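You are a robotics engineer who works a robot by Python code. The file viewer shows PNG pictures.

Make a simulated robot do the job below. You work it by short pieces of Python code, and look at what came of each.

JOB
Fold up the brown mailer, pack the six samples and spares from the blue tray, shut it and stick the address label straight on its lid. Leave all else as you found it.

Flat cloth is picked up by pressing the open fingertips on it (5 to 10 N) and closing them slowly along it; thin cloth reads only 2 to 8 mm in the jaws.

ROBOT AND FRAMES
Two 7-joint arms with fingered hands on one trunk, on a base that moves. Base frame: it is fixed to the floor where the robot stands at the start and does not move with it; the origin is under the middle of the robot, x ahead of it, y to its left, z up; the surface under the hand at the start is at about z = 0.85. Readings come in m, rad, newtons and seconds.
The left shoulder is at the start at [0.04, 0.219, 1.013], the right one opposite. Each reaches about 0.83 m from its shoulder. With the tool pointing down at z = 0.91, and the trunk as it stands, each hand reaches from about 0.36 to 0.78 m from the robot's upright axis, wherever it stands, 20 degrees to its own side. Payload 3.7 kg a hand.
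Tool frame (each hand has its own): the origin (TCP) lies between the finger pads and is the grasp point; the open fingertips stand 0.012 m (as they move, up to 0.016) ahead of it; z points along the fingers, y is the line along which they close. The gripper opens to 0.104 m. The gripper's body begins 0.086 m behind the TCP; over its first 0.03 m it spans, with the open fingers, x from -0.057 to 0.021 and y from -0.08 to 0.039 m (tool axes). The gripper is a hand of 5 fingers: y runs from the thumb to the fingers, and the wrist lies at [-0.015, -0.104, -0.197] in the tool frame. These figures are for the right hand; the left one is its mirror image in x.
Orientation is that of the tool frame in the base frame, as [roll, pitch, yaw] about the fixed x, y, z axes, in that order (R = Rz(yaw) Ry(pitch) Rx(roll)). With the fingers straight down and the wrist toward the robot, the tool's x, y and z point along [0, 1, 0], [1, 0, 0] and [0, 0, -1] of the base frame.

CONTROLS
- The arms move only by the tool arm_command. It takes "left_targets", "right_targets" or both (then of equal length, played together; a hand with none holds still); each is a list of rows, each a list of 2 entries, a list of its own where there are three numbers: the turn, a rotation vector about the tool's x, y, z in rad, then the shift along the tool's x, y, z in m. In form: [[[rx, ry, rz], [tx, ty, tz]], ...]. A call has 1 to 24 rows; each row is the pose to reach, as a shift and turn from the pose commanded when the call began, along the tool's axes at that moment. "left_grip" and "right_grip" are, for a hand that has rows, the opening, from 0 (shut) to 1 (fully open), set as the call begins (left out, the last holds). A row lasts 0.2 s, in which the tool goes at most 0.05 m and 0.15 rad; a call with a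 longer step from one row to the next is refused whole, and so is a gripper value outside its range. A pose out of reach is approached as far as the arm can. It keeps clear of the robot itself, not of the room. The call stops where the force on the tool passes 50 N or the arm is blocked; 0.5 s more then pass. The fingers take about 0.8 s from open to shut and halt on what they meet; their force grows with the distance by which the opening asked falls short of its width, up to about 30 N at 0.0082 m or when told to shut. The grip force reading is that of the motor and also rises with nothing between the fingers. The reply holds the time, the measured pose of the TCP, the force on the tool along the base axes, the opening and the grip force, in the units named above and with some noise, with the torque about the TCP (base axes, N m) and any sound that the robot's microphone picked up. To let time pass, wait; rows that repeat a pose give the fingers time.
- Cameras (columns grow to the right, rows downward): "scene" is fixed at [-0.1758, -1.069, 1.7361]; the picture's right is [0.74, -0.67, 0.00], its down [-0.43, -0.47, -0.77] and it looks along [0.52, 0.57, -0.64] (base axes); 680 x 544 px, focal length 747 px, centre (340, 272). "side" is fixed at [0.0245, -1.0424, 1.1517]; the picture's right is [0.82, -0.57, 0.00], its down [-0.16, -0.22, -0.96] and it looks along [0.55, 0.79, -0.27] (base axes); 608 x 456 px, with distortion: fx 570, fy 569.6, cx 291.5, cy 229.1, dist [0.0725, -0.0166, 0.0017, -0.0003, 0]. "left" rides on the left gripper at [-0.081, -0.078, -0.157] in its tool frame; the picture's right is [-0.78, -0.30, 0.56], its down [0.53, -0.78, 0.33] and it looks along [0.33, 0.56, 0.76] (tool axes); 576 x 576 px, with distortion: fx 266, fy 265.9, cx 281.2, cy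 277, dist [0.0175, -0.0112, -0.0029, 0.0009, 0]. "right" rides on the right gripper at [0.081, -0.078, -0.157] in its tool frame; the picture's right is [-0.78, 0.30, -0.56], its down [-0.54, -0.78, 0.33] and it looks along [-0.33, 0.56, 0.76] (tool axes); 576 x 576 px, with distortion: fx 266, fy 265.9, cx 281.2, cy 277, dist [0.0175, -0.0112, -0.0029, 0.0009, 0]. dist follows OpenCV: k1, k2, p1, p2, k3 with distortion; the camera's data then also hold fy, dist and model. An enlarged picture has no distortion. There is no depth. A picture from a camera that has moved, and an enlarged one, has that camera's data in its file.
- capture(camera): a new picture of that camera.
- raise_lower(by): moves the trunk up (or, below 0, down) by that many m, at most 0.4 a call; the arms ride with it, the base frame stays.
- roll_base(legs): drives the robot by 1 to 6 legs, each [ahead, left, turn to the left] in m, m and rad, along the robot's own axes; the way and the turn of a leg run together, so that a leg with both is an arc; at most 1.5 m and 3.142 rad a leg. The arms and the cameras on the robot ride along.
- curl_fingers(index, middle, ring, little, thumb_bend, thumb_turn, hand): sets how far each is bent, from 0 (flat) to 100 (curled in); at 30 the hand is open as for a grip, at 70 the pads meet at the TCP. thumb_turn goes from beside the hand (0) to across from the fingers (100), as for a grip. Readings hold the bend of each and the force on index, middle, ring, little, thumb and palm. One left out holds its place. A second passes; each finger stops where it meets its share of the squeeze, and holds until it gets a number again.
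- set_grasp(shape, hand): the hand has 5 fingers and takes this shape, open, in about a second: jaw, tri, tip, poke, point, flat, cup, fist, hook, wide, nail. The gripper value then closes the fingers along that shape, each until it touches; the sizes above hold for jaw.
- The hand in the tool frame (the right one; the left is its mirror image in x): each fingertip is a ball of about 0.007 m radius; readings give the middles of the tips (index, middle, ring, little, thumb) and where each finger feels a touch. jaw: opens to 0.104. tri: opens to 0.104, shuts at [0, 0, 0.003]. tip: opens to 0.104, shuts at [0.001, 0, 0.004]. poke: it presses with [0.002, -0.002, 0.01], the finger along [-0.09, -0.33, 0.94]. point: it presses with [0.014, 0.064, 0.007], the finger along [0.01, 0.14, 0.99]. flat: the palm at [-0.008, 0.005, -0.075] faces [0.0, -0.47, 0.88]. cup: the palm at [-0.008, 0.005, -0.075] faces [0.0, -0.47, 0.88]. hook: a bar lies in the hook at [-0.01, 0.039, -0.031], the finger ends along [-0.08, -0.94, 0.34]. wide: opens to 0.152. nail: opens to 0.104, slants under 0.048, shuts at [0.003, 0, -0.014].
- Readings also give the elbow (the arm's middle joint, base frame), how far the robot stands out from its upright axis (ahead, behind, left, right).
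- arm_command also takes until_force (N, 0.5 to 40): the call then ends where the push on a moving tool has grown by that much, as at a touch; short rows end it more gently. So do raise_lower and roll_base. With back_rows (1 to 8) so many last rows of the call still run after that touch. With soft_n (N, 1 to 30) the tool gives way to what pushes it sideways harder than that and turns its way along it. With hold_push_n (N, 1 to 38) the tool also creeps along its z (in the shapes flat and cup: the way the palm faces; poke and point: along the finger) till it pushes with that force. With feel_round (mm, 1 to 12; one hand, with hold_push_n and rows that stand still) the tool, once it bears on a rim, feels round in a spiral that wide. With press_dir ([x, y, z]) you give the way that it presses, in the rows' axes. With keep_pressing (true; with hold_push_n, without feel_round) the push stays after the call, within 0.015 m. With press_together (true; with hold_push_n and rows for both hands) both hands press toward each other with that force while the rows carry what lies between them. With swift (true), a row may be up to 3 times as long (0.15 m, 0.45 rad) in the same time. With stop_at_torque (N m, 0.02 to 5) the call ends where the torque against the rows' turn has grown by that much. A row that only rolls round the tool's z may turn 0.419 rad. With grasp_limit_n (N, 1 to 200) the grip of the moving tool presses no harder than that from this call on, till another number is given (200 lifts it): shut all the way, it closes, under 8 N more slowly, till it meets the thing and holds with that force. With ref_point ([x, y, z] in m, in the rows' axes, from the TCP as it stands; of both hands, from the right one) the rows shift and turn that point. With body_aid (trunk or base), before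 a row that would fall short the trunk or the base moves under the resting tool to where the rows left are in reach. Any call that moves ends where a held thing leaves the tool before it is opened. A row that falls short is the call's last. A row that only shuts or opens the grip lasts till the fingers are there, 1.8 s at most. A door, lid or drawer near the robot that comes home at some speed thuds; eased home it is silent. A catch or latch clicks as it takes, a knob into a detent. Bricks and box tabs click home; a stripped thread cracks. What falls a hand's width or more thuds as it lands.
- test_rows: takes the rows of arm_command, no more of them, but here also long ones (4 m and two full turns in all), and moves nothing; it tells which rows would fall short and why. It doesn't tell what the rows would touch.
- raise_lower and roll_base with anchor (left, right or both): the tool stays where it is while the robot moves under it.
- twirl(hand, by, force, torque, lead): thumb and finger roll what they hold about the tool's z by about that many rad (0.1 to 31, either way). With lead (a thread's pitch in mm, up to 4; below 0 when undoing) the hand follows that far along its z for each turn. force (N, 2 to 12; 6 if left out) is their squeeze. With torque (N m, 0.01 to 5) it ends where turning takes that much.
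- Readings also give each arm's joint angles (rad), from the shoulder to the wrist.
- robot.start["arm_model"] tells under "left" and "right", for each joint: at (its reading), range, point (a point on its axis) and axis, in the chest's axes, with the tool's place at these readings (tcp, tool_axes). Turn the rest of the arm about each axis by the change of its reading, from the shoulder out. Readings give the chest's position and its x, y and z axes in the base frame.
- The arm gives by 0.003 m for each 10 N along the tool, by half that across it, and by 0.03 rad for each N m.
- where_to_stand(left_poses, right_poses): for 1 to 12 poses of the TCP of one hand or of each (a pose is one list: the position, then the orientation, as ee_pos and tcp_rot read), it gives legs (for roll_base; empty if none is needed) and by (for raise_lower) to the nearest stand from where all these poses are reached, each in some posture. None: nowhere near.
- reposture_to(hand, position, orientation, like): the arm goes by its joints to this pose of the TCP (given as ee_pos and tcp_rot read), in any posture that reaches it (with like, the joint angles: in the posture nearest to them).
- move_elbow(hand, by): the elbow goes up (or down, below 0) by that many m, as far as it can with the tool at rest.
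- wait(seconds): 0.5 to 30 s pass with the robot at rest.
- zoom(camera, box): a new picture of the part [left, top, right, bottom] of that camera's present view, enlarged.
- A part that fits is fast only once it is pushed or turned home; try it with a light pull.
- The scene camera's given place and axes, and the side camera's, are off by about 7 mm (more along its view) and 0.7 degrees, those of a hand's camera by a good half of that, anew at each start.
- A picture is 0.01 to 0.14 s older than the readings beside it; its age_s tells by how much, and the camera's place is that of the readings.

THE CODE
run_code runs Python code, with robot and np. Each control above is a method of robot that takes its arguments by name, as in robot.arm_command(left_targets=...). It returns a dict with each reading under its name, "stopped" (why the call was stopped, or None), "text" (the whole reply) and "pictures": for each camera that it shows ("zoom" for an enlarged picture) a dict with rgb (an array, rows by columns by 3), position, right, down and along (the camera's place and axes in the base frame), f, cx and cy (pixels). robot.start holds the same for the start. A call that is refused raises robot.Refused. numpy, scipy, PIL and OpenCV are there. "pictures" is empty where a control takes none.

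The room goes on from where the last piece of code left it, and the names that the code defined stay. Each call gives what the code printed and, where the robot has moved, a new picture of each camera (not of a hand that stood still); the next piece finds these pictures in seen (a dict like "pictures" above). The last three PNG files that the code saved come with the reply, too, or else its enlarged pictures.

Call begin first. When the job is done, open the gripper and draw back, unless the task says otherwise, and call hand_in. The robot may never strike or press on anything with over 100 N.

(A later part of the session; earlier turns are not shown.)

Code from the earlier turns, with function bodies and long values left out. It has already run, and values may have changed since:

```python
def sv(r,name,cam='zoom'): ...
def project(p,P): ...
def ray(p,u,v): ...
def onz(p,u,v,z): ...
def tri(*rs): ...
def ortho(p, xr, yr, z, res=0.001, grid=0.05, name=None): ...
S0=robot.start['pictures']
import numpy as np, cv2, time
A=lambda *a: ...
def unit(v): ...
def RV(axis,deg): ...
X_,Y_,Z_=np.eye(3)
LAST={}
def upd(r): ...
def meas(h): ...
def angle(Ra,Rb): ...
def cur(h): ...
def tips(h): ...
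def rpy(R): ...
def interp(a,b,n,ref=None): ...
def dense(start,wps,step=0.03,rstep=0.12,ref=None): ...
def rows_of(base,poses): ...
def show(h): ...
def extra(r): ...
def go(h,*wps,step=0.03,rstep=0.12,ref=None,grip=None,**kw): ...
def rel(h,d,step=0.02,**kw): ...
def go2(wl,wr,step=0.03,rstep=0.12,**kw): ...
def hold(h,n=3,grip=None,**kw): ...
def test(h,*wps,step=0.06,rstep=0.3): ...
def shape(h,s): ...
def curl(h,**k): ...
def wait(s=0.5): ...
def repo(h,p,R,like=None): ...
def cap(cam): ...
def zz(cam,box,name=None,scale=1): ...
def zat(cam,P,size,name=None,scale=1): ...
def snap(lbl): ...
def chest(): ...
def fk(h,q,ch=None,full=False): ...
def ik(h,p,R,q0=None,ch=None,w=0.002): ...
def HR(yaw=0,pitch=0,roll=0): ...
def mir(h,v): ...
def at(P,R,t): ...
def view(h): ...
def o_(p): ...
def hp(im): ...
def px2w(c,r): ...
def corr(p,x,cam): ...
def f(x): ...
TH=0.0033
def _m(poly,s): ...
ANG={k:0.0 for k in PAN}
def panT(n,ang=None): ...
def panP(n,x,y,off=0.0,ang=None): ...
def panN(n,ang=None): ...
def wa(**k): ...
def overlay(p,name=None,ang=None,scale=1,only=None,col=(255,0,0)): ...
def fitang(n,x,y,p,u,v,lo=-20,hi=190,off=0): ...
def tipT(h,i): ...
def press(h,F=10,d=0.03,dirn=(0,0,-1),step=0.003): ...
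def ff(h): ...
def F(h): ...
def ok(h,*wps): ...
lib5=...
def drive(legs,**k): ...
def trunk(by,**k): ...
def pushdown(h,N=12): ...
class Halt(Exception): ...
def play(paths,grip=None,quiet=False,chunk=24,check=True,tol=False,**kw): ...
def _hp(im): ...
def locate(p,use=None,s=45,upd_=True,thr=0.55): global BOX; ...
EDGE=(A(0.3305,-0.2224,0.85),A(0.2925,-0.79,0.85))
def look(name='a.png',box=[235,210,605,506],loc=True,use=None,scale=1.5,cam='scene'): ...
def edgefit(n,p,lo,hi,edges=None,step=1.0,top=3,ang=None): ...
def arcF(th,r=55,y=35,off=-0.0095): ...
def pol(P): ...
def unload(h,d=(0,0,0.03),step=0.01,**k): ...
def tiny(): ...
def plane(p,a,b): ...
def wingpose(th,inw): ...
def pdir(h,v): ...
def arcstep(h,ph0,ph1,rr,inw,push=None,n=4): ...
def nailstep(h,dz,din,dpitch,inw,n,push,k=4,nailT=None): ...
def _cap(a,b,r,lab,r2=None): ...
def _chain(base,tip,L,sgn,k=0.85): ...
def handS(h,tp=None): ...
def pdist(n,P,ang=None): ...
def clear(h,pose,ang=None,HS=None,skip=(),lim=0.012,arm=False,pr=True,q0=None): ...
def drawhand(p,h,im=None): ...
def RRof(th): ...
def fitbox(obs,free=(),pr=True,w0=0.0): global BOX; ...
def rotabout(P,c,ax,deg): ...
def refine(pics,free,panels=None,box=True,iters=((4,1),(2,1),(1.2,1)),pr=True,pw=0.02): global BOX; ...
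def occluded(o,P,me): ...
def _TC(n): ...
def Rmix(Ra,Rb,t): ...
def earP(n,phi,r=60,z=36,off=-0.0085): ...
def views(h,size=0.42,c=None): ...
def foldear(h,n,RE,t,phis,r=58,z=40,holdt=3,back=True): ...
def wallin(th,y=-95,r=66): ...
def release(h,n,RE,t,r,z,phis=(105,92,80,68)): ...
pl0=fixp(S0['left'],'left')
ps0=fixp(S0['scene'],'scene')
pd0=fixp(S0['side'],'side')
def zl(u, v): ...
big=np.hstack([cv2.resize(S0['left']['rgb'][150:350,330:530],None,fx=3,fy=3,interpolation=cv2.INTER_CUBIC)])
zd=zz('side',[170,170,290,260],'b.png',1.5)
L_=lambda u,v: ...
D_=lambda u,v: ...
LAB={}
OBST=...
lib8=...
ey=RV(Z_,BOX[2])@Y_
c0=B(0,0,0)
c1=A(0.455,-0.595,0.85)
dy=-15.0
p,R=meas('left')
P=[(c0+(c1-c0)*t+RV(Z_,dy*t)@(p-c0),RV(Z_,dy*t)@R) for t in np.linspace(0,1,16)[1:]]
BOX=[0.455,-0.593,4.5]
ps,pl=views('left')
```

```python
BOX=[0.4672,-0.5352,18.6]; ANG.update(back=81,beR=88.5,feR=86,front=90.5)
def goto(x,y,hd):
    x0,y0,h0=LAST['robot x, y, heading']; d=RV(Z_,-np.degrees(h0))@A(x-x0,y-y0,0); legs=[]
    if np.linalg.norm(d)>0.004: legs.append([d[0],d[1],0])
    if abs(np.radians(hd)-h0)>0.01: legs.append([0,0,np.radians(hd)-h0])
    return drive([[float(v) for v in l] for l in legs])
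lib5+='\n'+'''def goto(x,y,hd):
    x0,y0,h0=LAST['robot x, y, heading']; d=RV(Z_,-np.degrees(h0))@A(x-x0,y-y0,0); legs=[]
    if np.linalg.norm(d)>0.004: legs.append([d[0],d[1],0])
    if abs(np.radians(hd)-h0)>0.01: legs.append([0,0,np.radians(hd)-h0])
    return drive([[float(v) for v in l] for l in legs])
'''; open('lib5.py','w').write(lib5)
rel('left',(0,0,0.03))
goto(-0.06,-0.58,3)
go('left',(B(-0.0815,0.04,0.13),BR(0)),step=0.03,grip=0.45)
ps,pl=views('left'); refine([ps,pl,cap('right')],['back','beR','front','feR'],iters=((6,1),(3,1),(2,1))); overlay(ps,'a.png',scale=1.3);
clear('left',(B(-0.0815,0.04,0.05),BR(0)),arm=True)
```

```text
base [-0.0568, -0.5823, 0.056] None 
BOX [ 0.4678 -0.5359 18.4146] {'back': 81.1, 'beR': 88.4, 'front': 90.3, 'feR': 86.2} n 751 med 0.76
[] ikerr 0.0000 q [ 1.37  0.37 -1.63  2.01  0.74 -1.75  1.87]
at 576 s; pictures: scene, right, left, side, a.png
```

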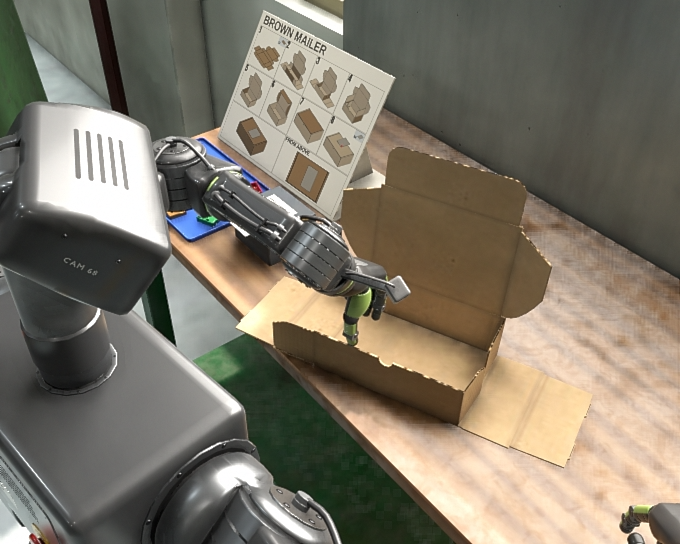

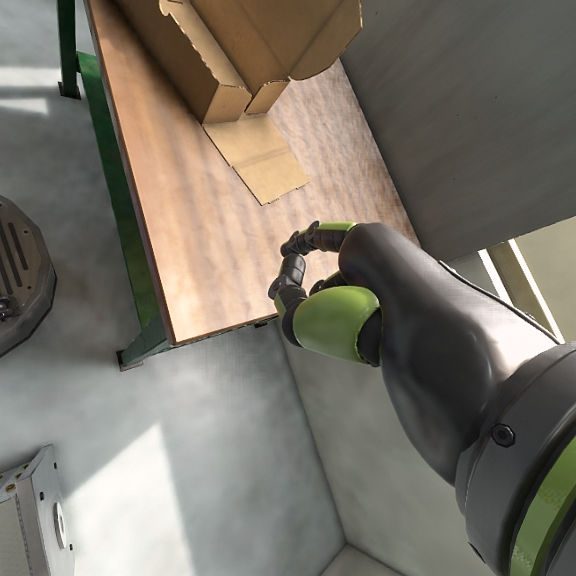

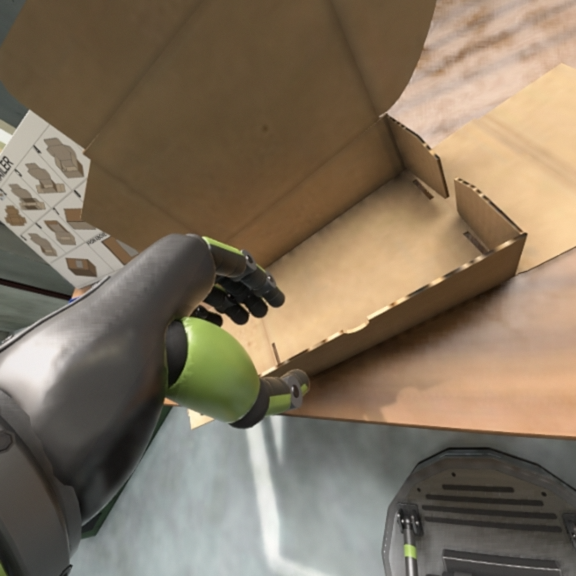

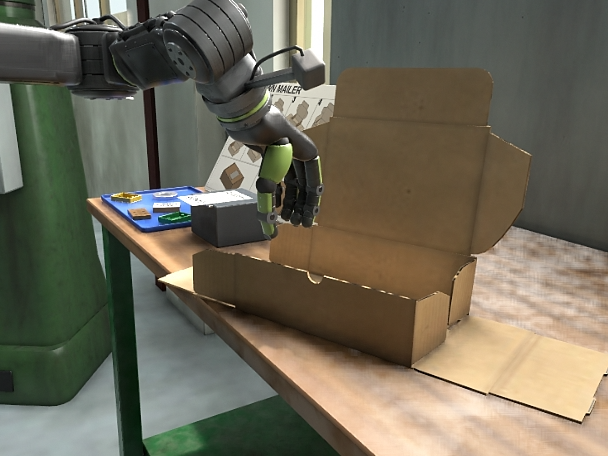

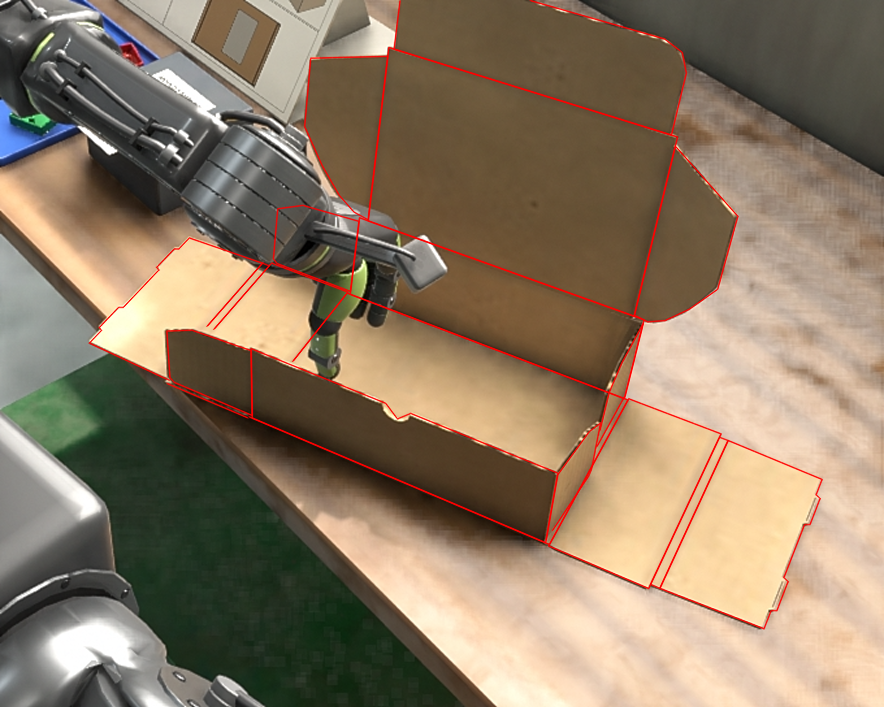

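```python
go('left',(B(-0.0815,0.03,0.10),BR(0)),(B(-0.0815,0.03,0.048),BR(0)),step=0.015,until_force=4)
hold('left',5,grip=0.0,grasp_limit_n=8); wait(0.5); show('left')
p,R=cur('left'); c0=B(0,0,0); c1=A(0.45,-0.60,0.85); dy=-15.0
P=[(c0+(c1-c0)*t+RV(Z_,dy*t)@(p-c0),RV(Z_,dy*t)@R) for t in np.linspace(0,1,20)[1:]]
play({'left':P},until_force=6); show('left')
hold('left',4,grip=0.45); rel('left',(0,0,0.09))
BOX=[0.45,-0.60,3.6]
ps,pl=views('left'); pr=cap('right'); refine([ps,pl,pr],[],iters=((20,1),(12,1),(6,1)))
refine([ps,pl,pr],['back','beR','front','feR'],iters=((6,1),(3,1),(2,1))); overlay(ps,'a.png',scale=1.3);
```

```text
left p [ 0.3817 -0.5324  0.8986] rpy [-179.9    0.1  108.7] F [-0.4, -0.3, 0.4] gap 0.0 ff [5.3, 1.7, 0.2, 0.8, 7.8, 0.0] q [ 1.44  0.35 -1.67  1.99  0.8  -1.71  1.91]
left p [ 0.3681 -0.5746  0.8995] rpy [179.9  -0.1  93.5] F [0.1, 0.8, 0.1] gap 0.0 ff [7.2, 0.5, 0.0, 0.0, 7.7, 0.0] q [ 1.45  0.3  -1.69  2.01  0.76 -1.6   1.75]
BOX [ 0.4452 -0.5828  7.954 ] {} n 482 med 2.35
BOX [ 0.4427 -0.5805  9.222 ] {'back': 78.7, 'beR': 85.3, 'front': 91.8, 'feR': 81.9} n 406 med 1.41
at 591 s; pictures: scene, left, side, a.png
```

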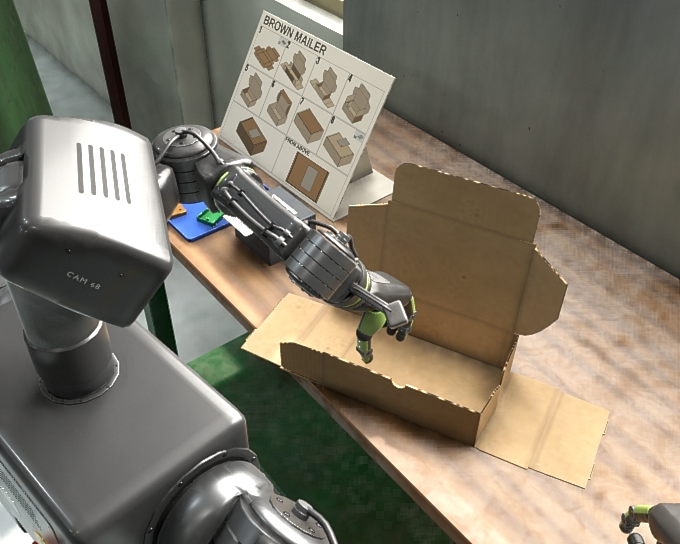

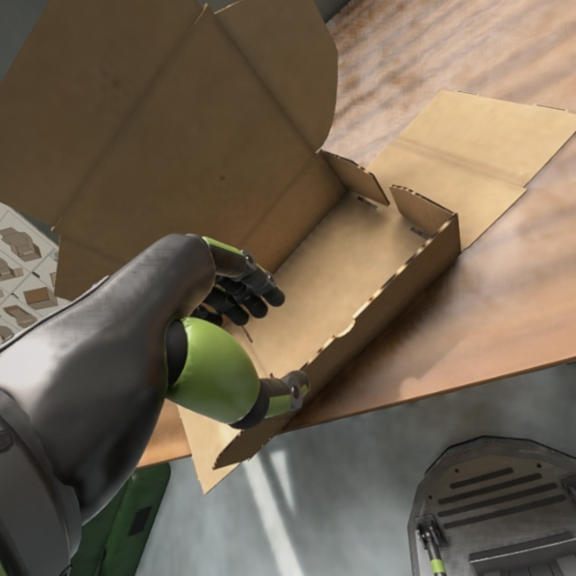

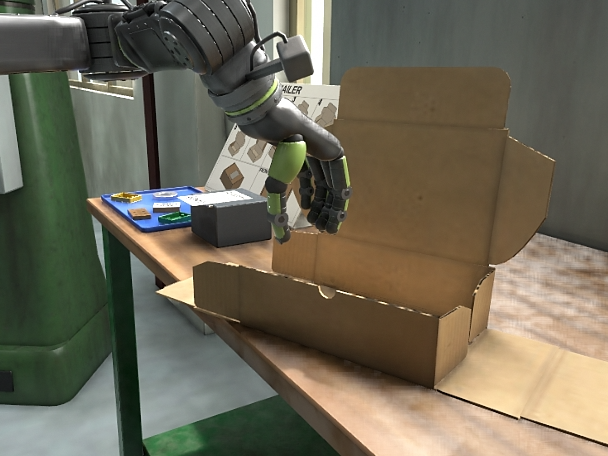

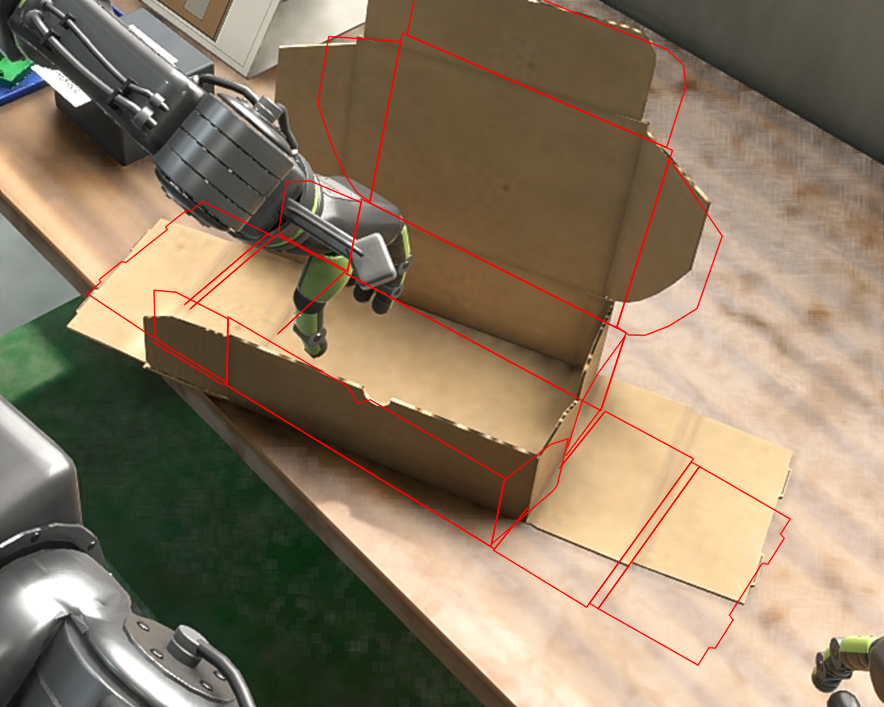

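```python
ANG.update(back=81,beR=88.5,feR=86,front=90.5)
k=1/1.3
fitbox([(ps,'inL',-76,280.5,67*k,326*k),(ps,'inR',-76,-280.5,746*k,603*k),(ps,'inR',76,-280.5,794*k,452*k),(ps,'base',-82,-124,528*k,520*k)])
refine([ps,pl,pr],['back','beR','front','feR'],iters=((6,1),(3,1),(2,1))); overlay(ps,'a.png',scale=1.3);
print(toB(EDGE[0]),toB(EDGE[1]))
```

```text
BOX [ 0.4538 -0.5746 19.7468] [11.1  6.  10.5] res [0.3 0.5 0.9 1.1]
BOX [ 0.453  -0.5762 19.8869] {'back': 82.7, 'beR': 88.5, 'front': 88.5, 'feR': 86.5} n 760 med 0.86
[0.0051 0.3744 0.    ] [-0.2237 -0.1464  0.    ]
at 591 s; pictures: a.png
```

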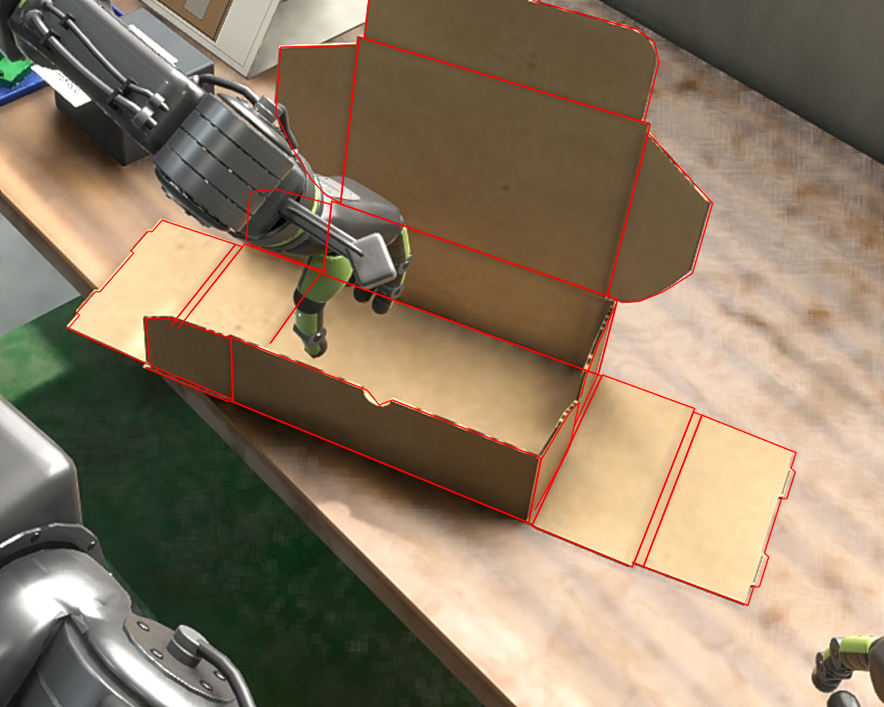

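```python
go('left',(B(-0.09,0.10,0.16),BR(-20)),(B(-0.10,0.24,0.14),BR(-60,5)),step=0.03)
shape('left','point'); shape('right','jaw')
RH=BR(78,1); HP=(B(-0.010,-0.038,0.014),RH); clear('right',HP,arm=True,lim=0.02)
go('right',(B(-0.03,-0.25,0.17),BR(50)),(B(-0.02,-0.04,0.14),RH),(B(-0.010,-0.038,0.03),RH),step=0.03); press('right',3); pushdown('right',18)
tl=tipT('left',0); print(tl); RE=BR(-65,12)
for phi in (-12,20,60,90,116): print(phi,end=' '); clear('left',at(earP('feL',phi,56,28),RE,tl),wa(feL=max(0,phi)),arm=True,lim=0.02)
RE2=BR(-88,12)
for phi in (-12,20,60,90,116): print(phi,end=' '); clear('left',at(earP('beL',phi,56,28),RE2,tl),wa(feL=87,beL=max(0,phi)),arm=True,lim=0.02)
ps,pr=views('right'); refine([ps,pr,cap('left')],['back','front','feL','beL'],iters=((6,1),(3,1),(2,1))); tiny()
```

```text
[(1, 'base', 'middle_tip'), (4, 'table', 'middle_tip'), (7, 'feR', 'thumb')] ikerr 0.0001 q [ 1.18  0.49 -1.25  1.29  1.76 -1.21 -1.01]
right p [ 0.4547 -0.6147  0.8623] rpy [ 178.1    0.6 -172.2] F [-2.7, -1.7, 18.7] gap 0.0985 ff [0.0, 11.9, 0.1, 0.1, 5.9, 0.1] q [ 0.95  0.37 -0.82  1.3   1.44 -1.44 -1.01]
[-0.0143  0.0632  0.0005]
-12 [(7, 'feL', 'index')] ikerr 0.0001 q [ 1.08  1.4  -1.62  2.42  0.69 -0.49  0.54]
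20 [(-5, 'feL', 'index')] ikerr 0.0000 q [ 1.14  1.38 -1.63  2.32  0.88 -0.46  0.37]
60 [(-4, 'feL', 'index')] ikerr 0.0000 q [ 1.17  1.27 -1.6   2.21  0.98 -0.49  0.31]
90 [(-3, 'feL', 'index')] ikerr 0.0000 q [ 1.17  1.17 -1.56  2.16  0.95 -0.54  0.37]
116 [(-2, 'feL', 'index')] ikerr 0.0000 q [ 1.14  1.09 -1.53  2.15  0.87 -0.6   0.46]
-12 [(7, 'beL', 'index')] ikerr 0.0001 q [ 1.04  0.84 -1.08  1.21  1.99 -1.08 -1.17]
20 [(-3, 'beL', 'index')] ikerr 0.0001 q [ 1.02  0.94 -1.11  1.39  2.   -1.01 -1.1 ]
60 [(-4, 'beL', 'index')] ikerr 0.0001 q [ 1.03  0.99 -1.18  1.56  1.96 -0.91 -0.98]
90 [(-4, 'beL', 'index'), (16, 'wingL', 'palm')] ikerr 0.0001 q [ 1.05  0.96 -1.22  1.62  1.9  -0.86 -0.88]
116 [(-4, 'wingL', 'palm'), (-3, 'beL', 'index')] ikerr 0.0001 q [ 1.07  0.9  -1.24  1.6   1.85 -0.85 -0.83]
BOX [ 0.4515 -0.5755 19.7563] {'back': 82.7, 'front': 89.6, 'feL': -0.9, 'beL': 2.1} n 783 med 1.02
at 606 s; pictures: scene, right, left, side, z.png
```

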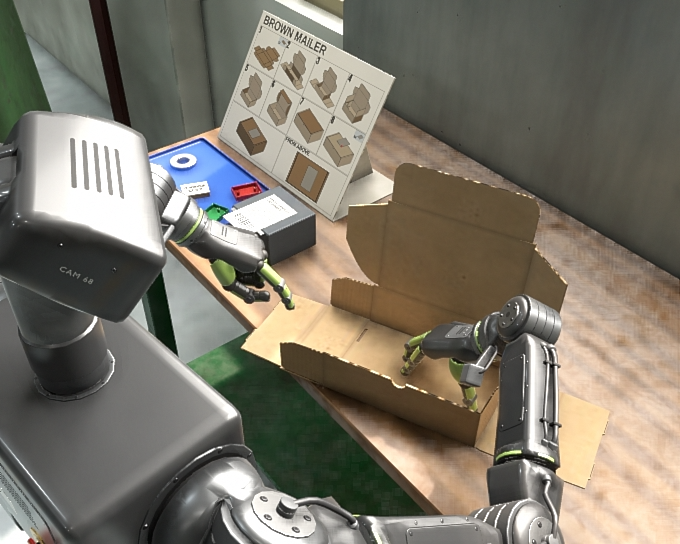

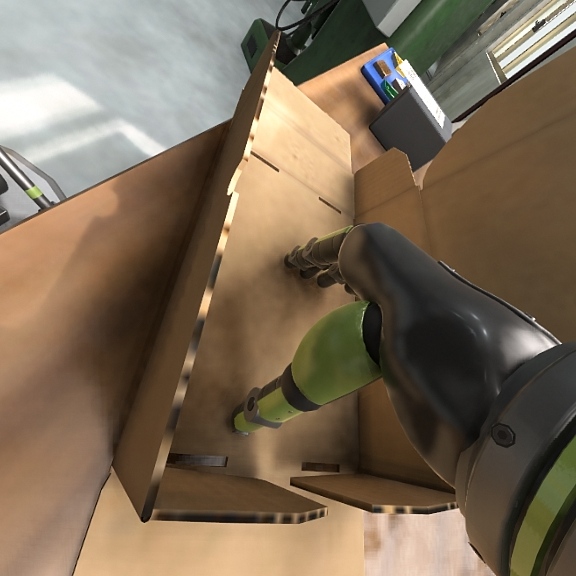

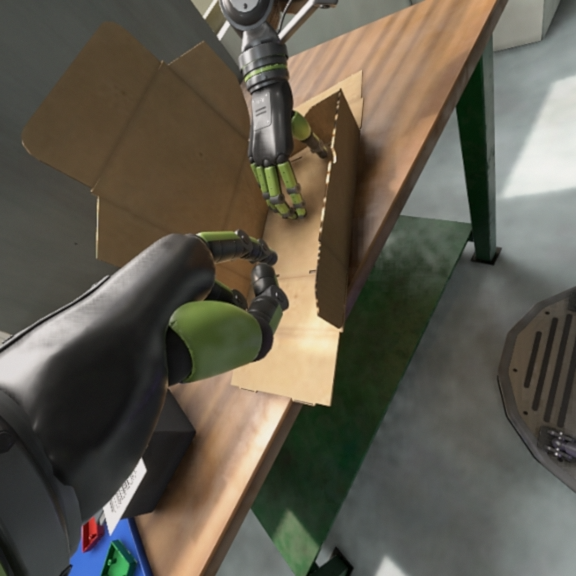

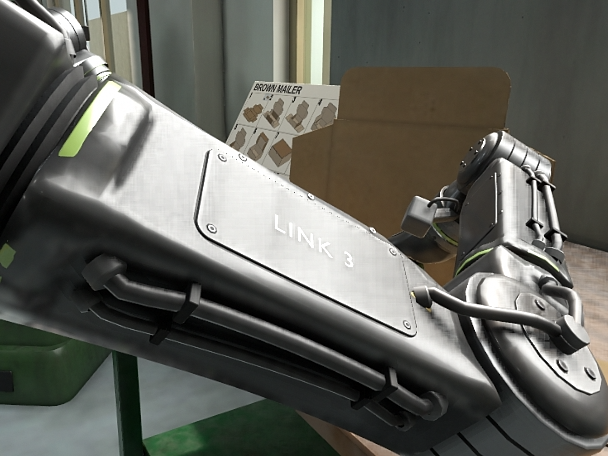

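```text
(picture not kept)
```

```python
RE=BR(-75,12)
go('left',at(B(-0.108,0.19,0.11),RE,tl),at(earP('feL',-14,56,26),RE,tl),step=0.025)
g=foldear('left','feL',RE,tl,[-14,8,25,45,65,85,100,118],r=56,z=26)
if g:
    release('left','feL',RE,tl,56,26)
    ps,pr=views('right'); pl=cap('left'); ANG['feL']=87
    refine([ps,pl,pr],['back','front','feL','feR','beR'],iters=((10,1),(6,1),(3,1),(2,1))); overlay(pr,'a.png',scale=1.3);
```

```text
8 [-0.6  0.2  0.3] 0.5 [1. 2. 2.] | other [-1.7 -3.5 18.6] 1.1625 
25 [-1.1  0.7 -0.6] 1.1 [-0.  2.  2.] | other [-2.1 -4.6 17.5] 1.1625 
45 [-1.6  0.5  0.5] 0.8 [ 3. -0.  2.] | other [-2.3 -3.4 18.4] 1.1684 
65 [-1.4  0.6 -1. ] 0.9 [ 0.  1. -1.] | other [-2.1 -2.7 18.9] 1.1685 
85 [ 0.2  0.1 -0.5] 0.8 [1. 1. 1.] | other [-3.3 -2.9 18.4] 1.1685 
100 [ 0.5  1.1 -0.4] 0.9 [ 1.  3. -0.] | other [-2.8 -2.6 18.9] 1.1685 
118 [ 0.5  0.8 -0.6] 0.8 [ 1. -0.  0.] | other [-3.1 -3.3 19.2] 1.1685 
BOX [ 0.452  -0.5749 19.8125] {'back': 82.8, 'front': 89.8, 'feL': 89.8, 'feR': 85.5, 'beR': 89.0} n 786 med 0.74
at 625 s; pictures: scene, right, left, side, a.png
```

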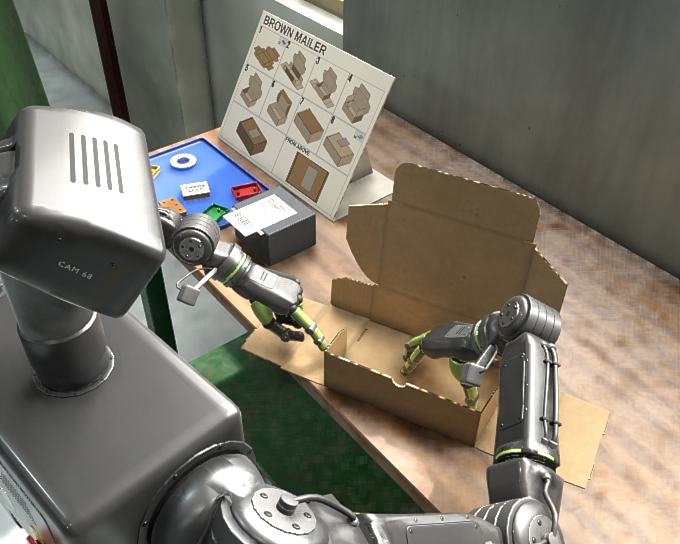

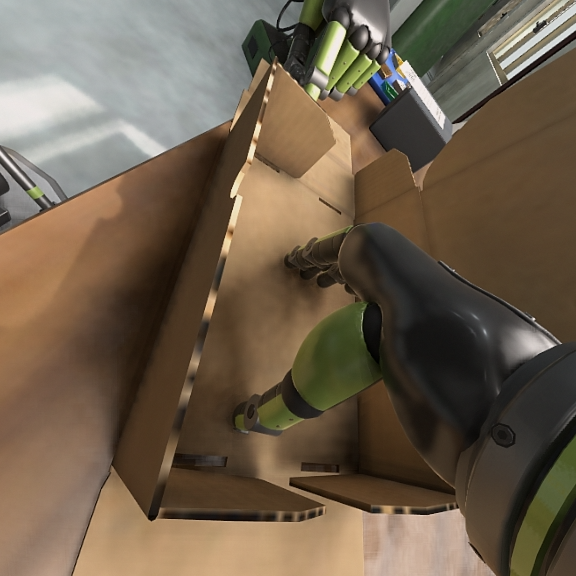

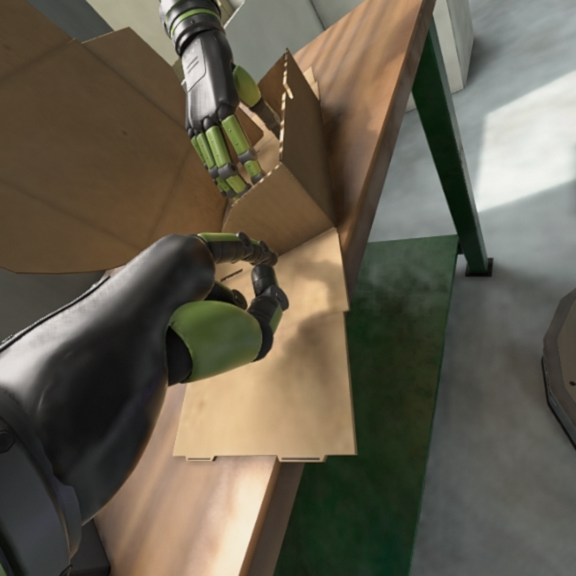

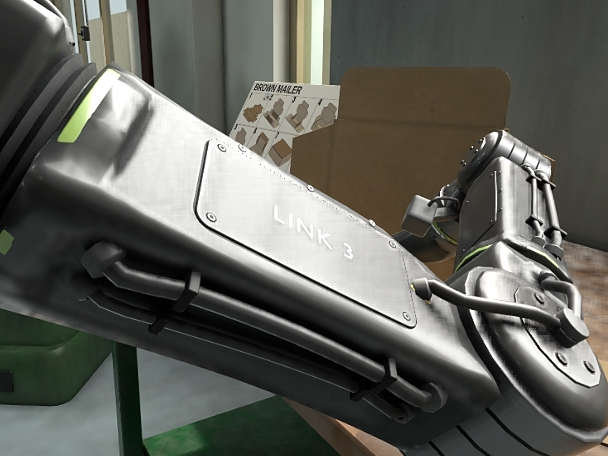

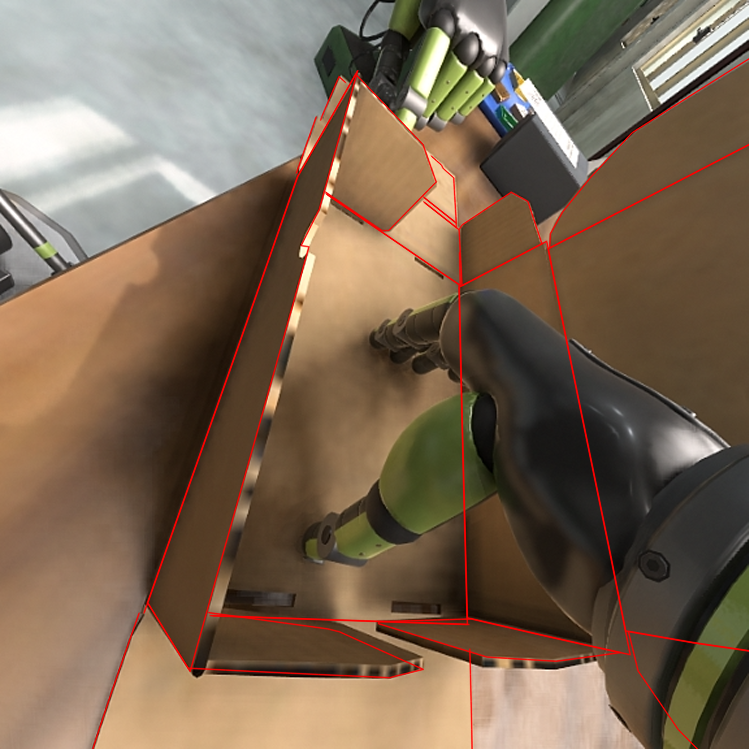

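```python
def Rear(phi): return BR(-88+20*np.clip((phi-40)/60,0,1),12)
W=[at(B(-0.02,0.19,0.04),BR(-80,12),tl),at(B(0.04,0.218,0.045),BR(-90,8),tl),at(B(0.105,0.218,0.04),BR(-92,8),tl),at(earP('beL',-14,56,26),Rear(0),tl)]
for w in W: clear('left',w,arm=True,lim=0.03)
for phi in (60,90,117): print(phi,end=' '); clear('left',at(earP('beL',phi,56,26),Rear(phi),tl),wa(beL=phi),lim=0.02)
```

```text
[] ikerr 0.0001 q [ 1.14  1.28 -1.47  1.95  1.9  -0.59 -0.76]
[] ikerr 0.0001 q [ 1.16  1.11 -1.33  1.55  2.09 -0.98 -1.11]
[(17, 'beL', 'index'), (19, 'obst0', 'thenar')] ikerr 0.0001 q [ 1.19  0.9  -1.26  1.14  2.1  -1.18 -1.29]
[(11, 'beL', 'index'), (18, 'obst0', 'wrist'), (18, 'table', 'index_tip'), (26, 'outL', 'index_tip')] ikerr 0.0001 q [ 1.11  0.86 -1.23  1.19  2.1  -1.03 -1.23]
60 [(-3, 'beL', 'index')] 
90 [(-3, 'beL', 'index')] 
117 [(-3, 'beL', 'index'), (17, 'feL', 'thumb_tip')]
at 625 s; pictures: none, as the robot has not moved
```

```python
go('left',*W,step=0.015,until_force=4)
def foldear2(h,n,Rf,t,phis,r=56,z=26,holdt=3):
    o='left' if h=='right' else 'right'
    for p0,p1 in zip(phis[:-1],phis[1:]):
        q=go(h,*[at(earP(n,p_,r,z),Rf(p_),t) for p_ in np.linspace(p0,p1,4)[1:]],step=0.006,rstep=0.04,until_force=4)
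        print(p1,F(h),ff(h)[0],((toB(tips(h)[0])-toB(earP(n,p1,r,z)))*1000).round(0),'| other',F(o),q['stopped'] or '')
        if q['stopped']: return False
    wait(holdt); return True
g=foldear2('left','beL',Rear,tl,[-14,8,25,45,65,85,100,117])
if g:
    release('left','beL',Rear(117),tl,56,26)
    ps,pr=views('right'); pl=cap('left'); ANG['beL']=87
    refine([ps,pl,pr],['back','front','feL','beL'],iters=((10,1),(6,1),(3,1),(2,1))); overlay(pr,'a.png',scale=1.3);
```

```text
8 [ 1.1  0.7 -0.8] 0.5 [3. 3. 0.] | other [-1.8 -4.  17.5] 
25 [1.2 0.4 0.1] 1.1 [1. 0. 1.] | other [-2.5 -3.1 17.5] 
45 [ 1.1  0.3 -0.1] 0.9 [-0.  1.  1.] | other [-1.9 -3.  17.9] 
65 [-0.2  0.9 -0.3] 1.1 [ 1.  2. -1.] | other [-2.4 -3.8 17.6] 
85 [0.4 0.2 0.7] 0.7 [0. 0. 2.] | other [-1.3 -2.2 16.9] 
100 [-0.1  0.4  0.1] 0.9 [1. 2. 1.] | other [-2.6 -2.3 16.8] 
117 [0.5 1.  0.4] 1.0 [2. 1. 1.] | other [-2.5 -1.7 16.9] 
BOX [ 0.4529 -0.5739 19.8306] {'back': 86.8, 'front': 90.4, 'feL': 91.3, 'beL': 87.4} n 749 med 0.77
at 654 s; pictures: scene, left, side, a.png
```

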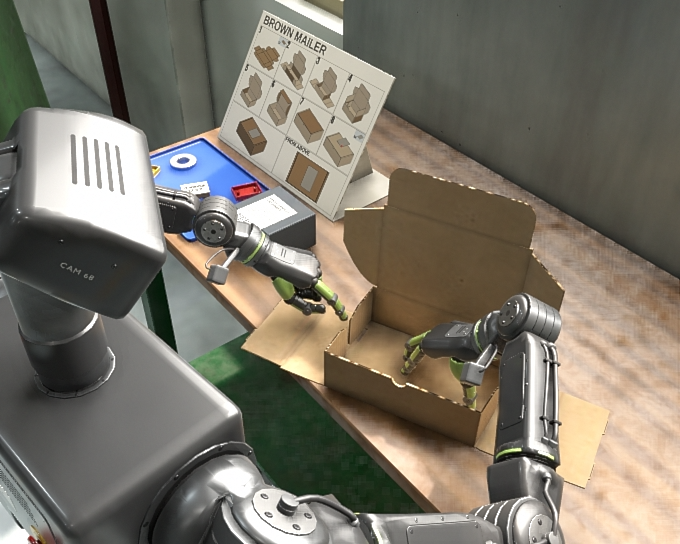

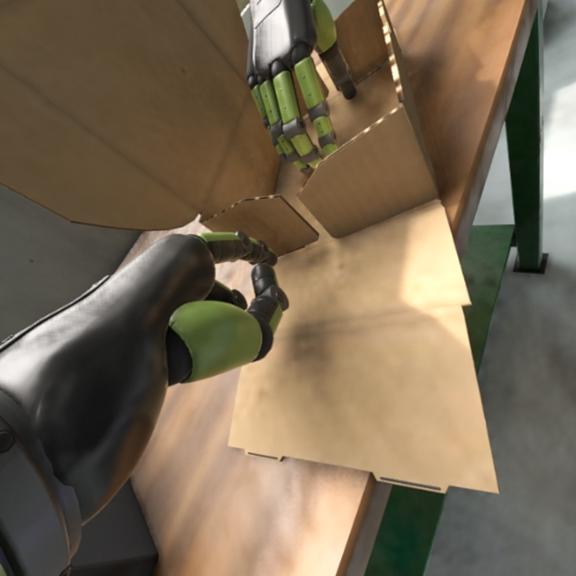

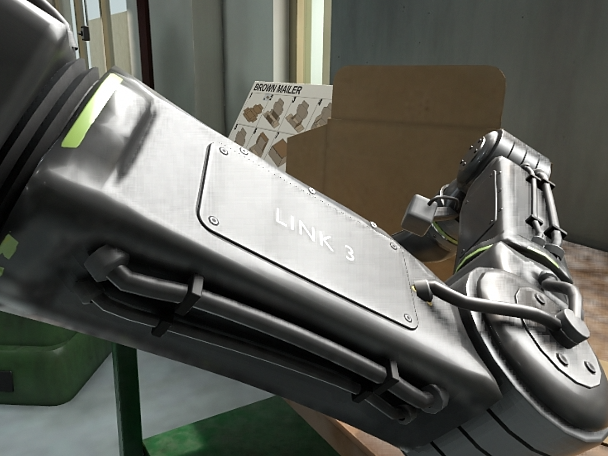

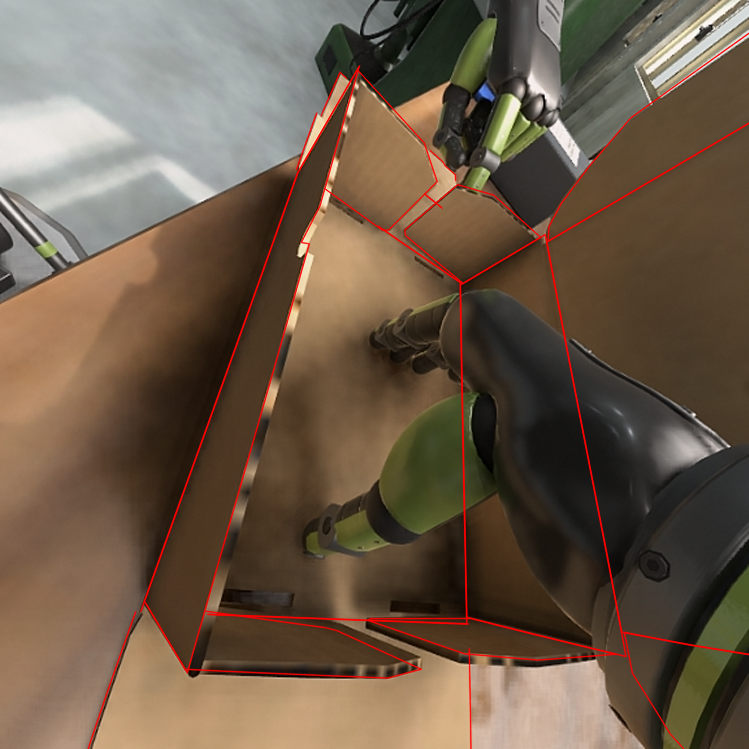

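```python
go('left',at(B(0.0,0.20,0.05),BR(-70,10),tl),at(B(-0.05,0.28,0.07),BR(-68,5),tl),step=0.025)
curl('left',index=0); wait(0.8); curl('left',index=0); tl=tipT('left',0); print(tl)
R0=BR(-68,0)
for P in (B(-0.075,0.30,0.0),B(-0.075,0.30,-0.02),B(-0.066,0.268,-0.02)):
    q,e=ik('left',*at(P,R0,tl)); print(q.round(2),e)
    C,r_,lab=handS('left'); pose=at(P,R0,tl); Pw=pose[0]+C@pose[1].T
    nE=unit(np.cross(Z_,EDGE[0]-EDGE[1])); d=np.maximum((Pw-EDGE[0])@nE-0.006,Pw[:,2]-0.85)-r_; i=np.argmin(d); print(nE,'table',d[i],lab[i])
print(ok('left',at(B(-0.078,0.305,0.02),R0,tl),at(B(-0.078,0.305,-0.02),R0,tl),at(B(-0.068,0.268,-0.02),R0,tl))); tiny()
```

```text
[-0.0115  0.0958 -0.024 ]
[ 1.23  1.69 -1.8   2.17  1.68 -0.5  -0.65] 1.2145664321221803e-05
[-0.9978  0.0668  0.    ] table 0.030960658474637914 index_tip
[ 1.19  1.65 -1.84  2.13  1.67 -0.44 -0.67] 1.4821074576181816e-05
[-0.9978  0.0668  0.    ] table 0.030960658474637914 index_tip
[ 1.19  1.56 -1.81  2.15  1.48 -0.45 -0.43] 3.11136413925037e-05
[-0.9978  0.0668  0.    ] table 0.009874965701492516 index_tip
True
at 661 s; pictures: scene, left, side, z.png
```

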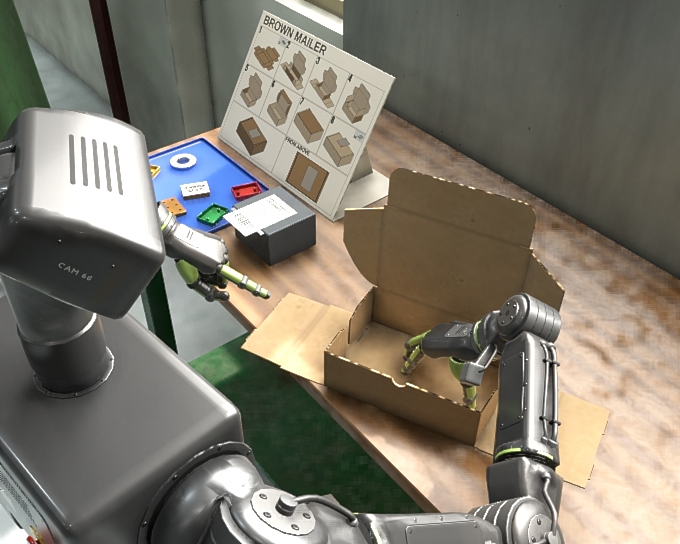

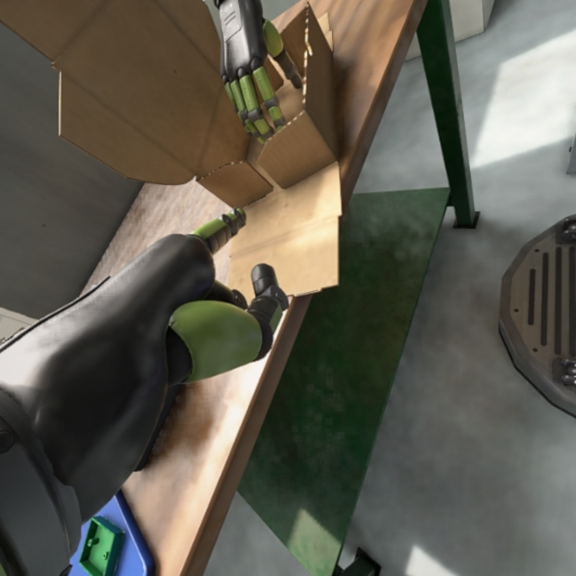

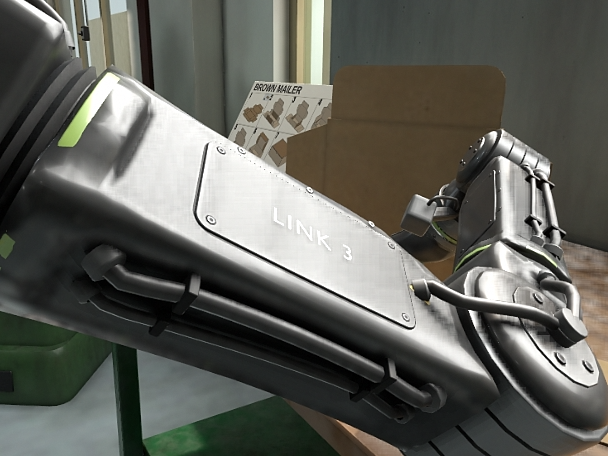

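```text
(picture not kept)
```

```python
go('left',at(B(-0.080,0.305,0.02),R0,tl),at(B(-0.080,0.305,-0.02),R0,tl),step=0.015,until_force=4)
go('left',at(B(-0.066,0.268,-0.02),R0,tl),at(B(-0.064,0.266,-0.005),R0,tl),at(B(-0.060,0.262,0.012),R0,tl),step=0.006,until_force=4); print(F('left'),ff('left'))
def sideP(s,th,x,r=135,off=-0.009):
    t=np.radians(th); return B(x,s*(0.1255+r/1e3*np.cos(t)-off*np.sin(t)),TH/2+r/1e3*np.sin(t)+off*np.cos(t))
for ths,x,yaw in (((14,20),-0.05,-72),((28,36,44),-0.04,-76),((52,60,68),-0.035,-80),((76,84,90),-0.035,-82)):
    q=go('left',*[at(sideP(1,t,x),BR(yaw,0),tl) for t in ths],step=0.006,rstep=0.03,until_force=5); print(ths[-1],F('left'),ff('left')[0],((toB(tips('left')[0])-toB(sideP(1,ths[-1],x)))*1000).round(0),F('right'))
    if q['stopped']: break
ANG.update(outL=84,topL=5,inL=5)
ps,pr=views('right'); pl=cap('left')
refine([ps,pl,pr],['outL','inL','back','front'],iters=((12,1),(6,1),(3,1),(2,1))); overlay(pr,'a.png',scale=1.3); overlay(ps,'b.png',scale=1.3);
```

```text
[ 0.4  0.1 -1. ] [0.5, 0.0, 0.1, 0.0, 0.0, 0.0]
20 [ 0.8  1.1 -0.4] 0.8 [ 4.  1. -0.] [ 0.5 -1.8 18.4]
44 [-0.4  0.7 -0.9] 1.3 [-0.  4. -5.] [-0.3 -2.6 17.8]
68 [ 0.3  0.7 -2. ] 0.7 [ 3.  3. -4.] [-0.4 -1.2 20.1]
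90 [-0.5  0.5 -0.3] 0.8 [-1.  2. -1.] [-2.4 -0.9 17.7]
BOX [ 0.4529 -0.5738 19.9172] {'outL': 94.6, 'inL': -13.5, 'back': 86.6, 'front': 90.1} n 756 med 0.75
at 686 s; pictures: scene, left, side, a.png, b.png
```

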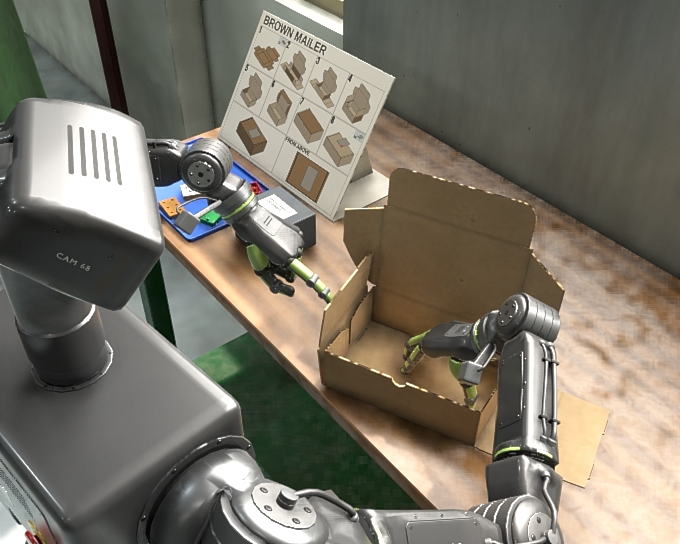

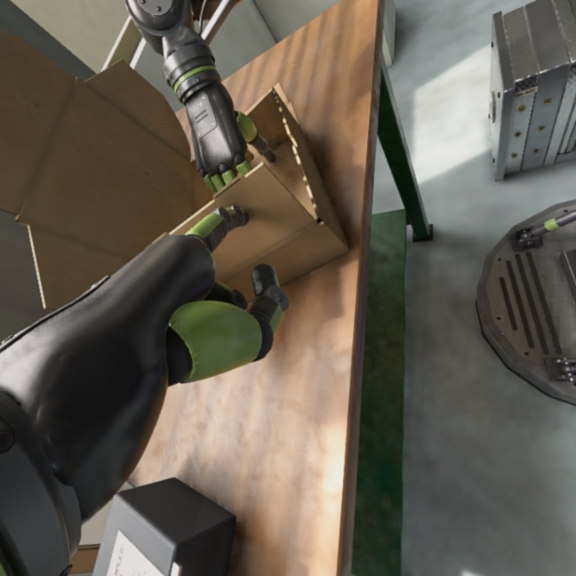

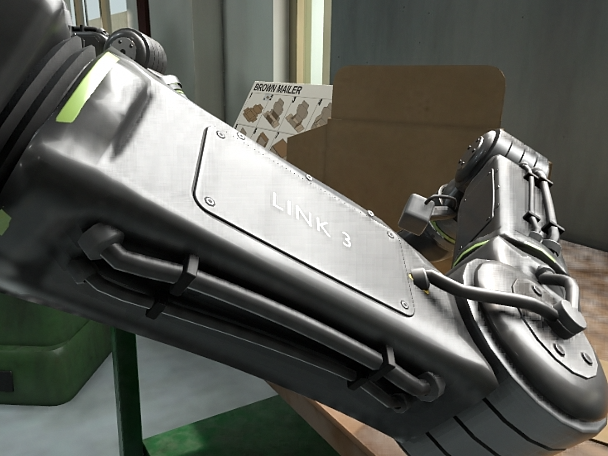

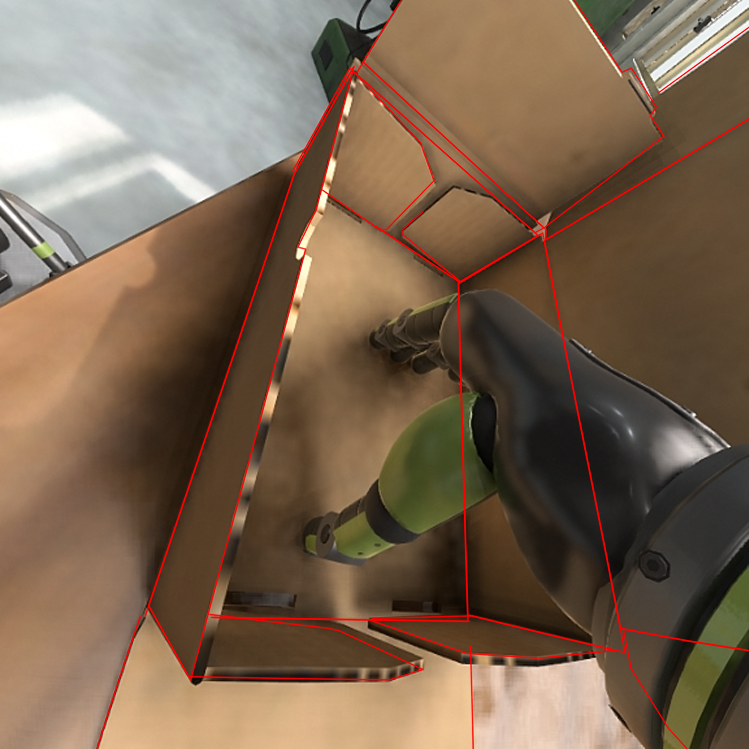

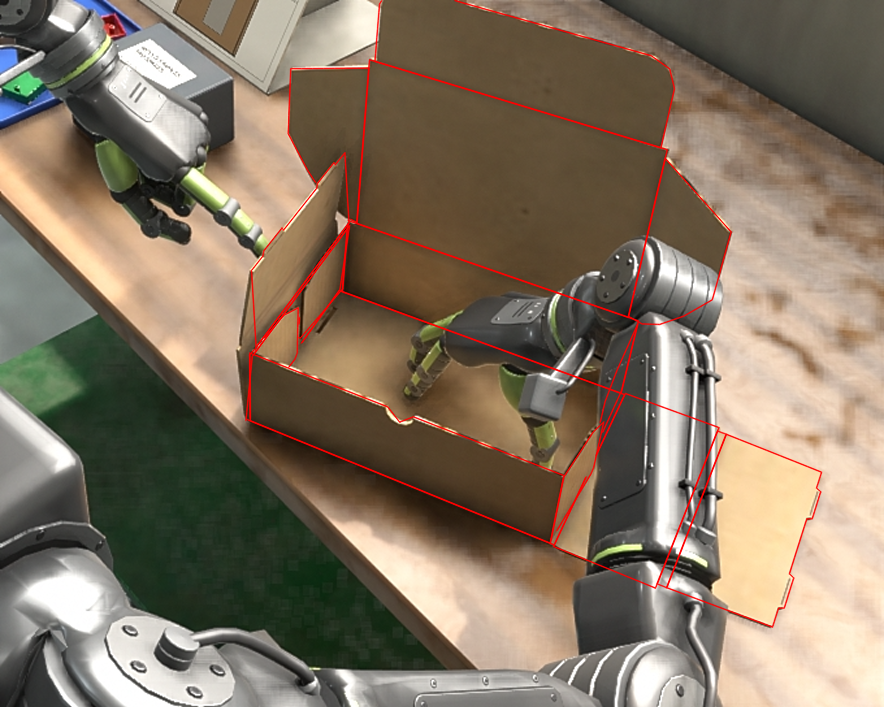

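```python
def rollP(S,psi,x,r=52,off=-0.0088,out=90):
    s=1 if S=='L' else -1
    return panP('in'+S,x,s*(207.3+r),off,wa(**{'out'+S:out,'top'+S:psi/2,'in'+S:psi/2}))
def Rroll(s,psi): return BR(-s*84,-np.clip((psi-35)*0.36,0,26))
ANG.update(outL=90,topL=0,inL=0)
for psi in (30,60,90,105): print(psi,end=' '); clear('left',at(rollP('L',psi,-32),Rroll(1,psi),tl),wa(topL=psi/2,inL=psi/2),arm=True,lim=0.02)
for ps_ in ((8,16,24),(34,44,54),(64,74,84),(92,100,106)):
    q=go('left',*[at(rollP('L',t,-32),Rroll(1,t),tl) for t in ps_],step=0.005,rstep=0.03,until_force=7); print(ps_[-1],F('left'),ff('left')[0],((toB(tips('left')[0])-toB(rollP('L',ps_[-1],-32)))*1000).round(0),F('right'),extra(q))
    ANG.update(topL=ps_[-1]/2,inL=ps_[-1]/2)
    if q['stopped']: break
ps=zat('scene',B(0,0.1,0.06),0.32); pr=zat('right',B(0,0.11,0.06),0.25)
refine([ps,pr],['topL','inL','back','front'],box=False,iters=((8,1),(4,1),(2,1))); overlay(pr,'a.png',scale=1.3); overlay(ps,'b.png',scale=1.3);
```

```text
30 [(1, 'inL', 'index_tip')] ikerr 0.0000 q [ 1.49  1.08 -1.53  2.01  1.7  -0.94 -0.3 ]
60 [(0, 'inL', 'index_tip')] ikerr 0.0000 q [ 1.56  0.91 -1.57  1.95  1.63 -1.08 -0.15]
90 [(0, 'inL', 'index_tip')] ikerr 0.0000 q [ 1.62  0.74 -1.64  1.85  1.61 -1.23 -0.07]
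105 [(0, 'inL', 'index_tip'), (17, 'topL', 'thumb_tip')] ikerr 0.0000 q [ 1.63  0.67 -1.67  1.8   1.61 -1.3  -0.04]
24 [0.7 2.8 0.4] 1.8 [-1.  5. -4.] [-1.1 -1.7 17.8] 
54 [-1.4  0.1  1.9] 2.2 [1. 0. 2.] [-0.9 -0.8 18.3] 
84 [1.1 1.1 2.5] 2.3 [2. 0. 0.] [-1.3  1.3 19.7] 
106 [0.8 0.2 2. ] 1.7 [-1. -5.  2.] [ 0.4  1.2 18.5] 
BOX [ 0.4529 -0.5738 19.9172] {'topL': 75.3, 'inL': 22.6, 'back': 88.7, 'front': 89.6} n 254 med 0.61
at 696 s; pictures: scene, left, side, a.png, b.png
```

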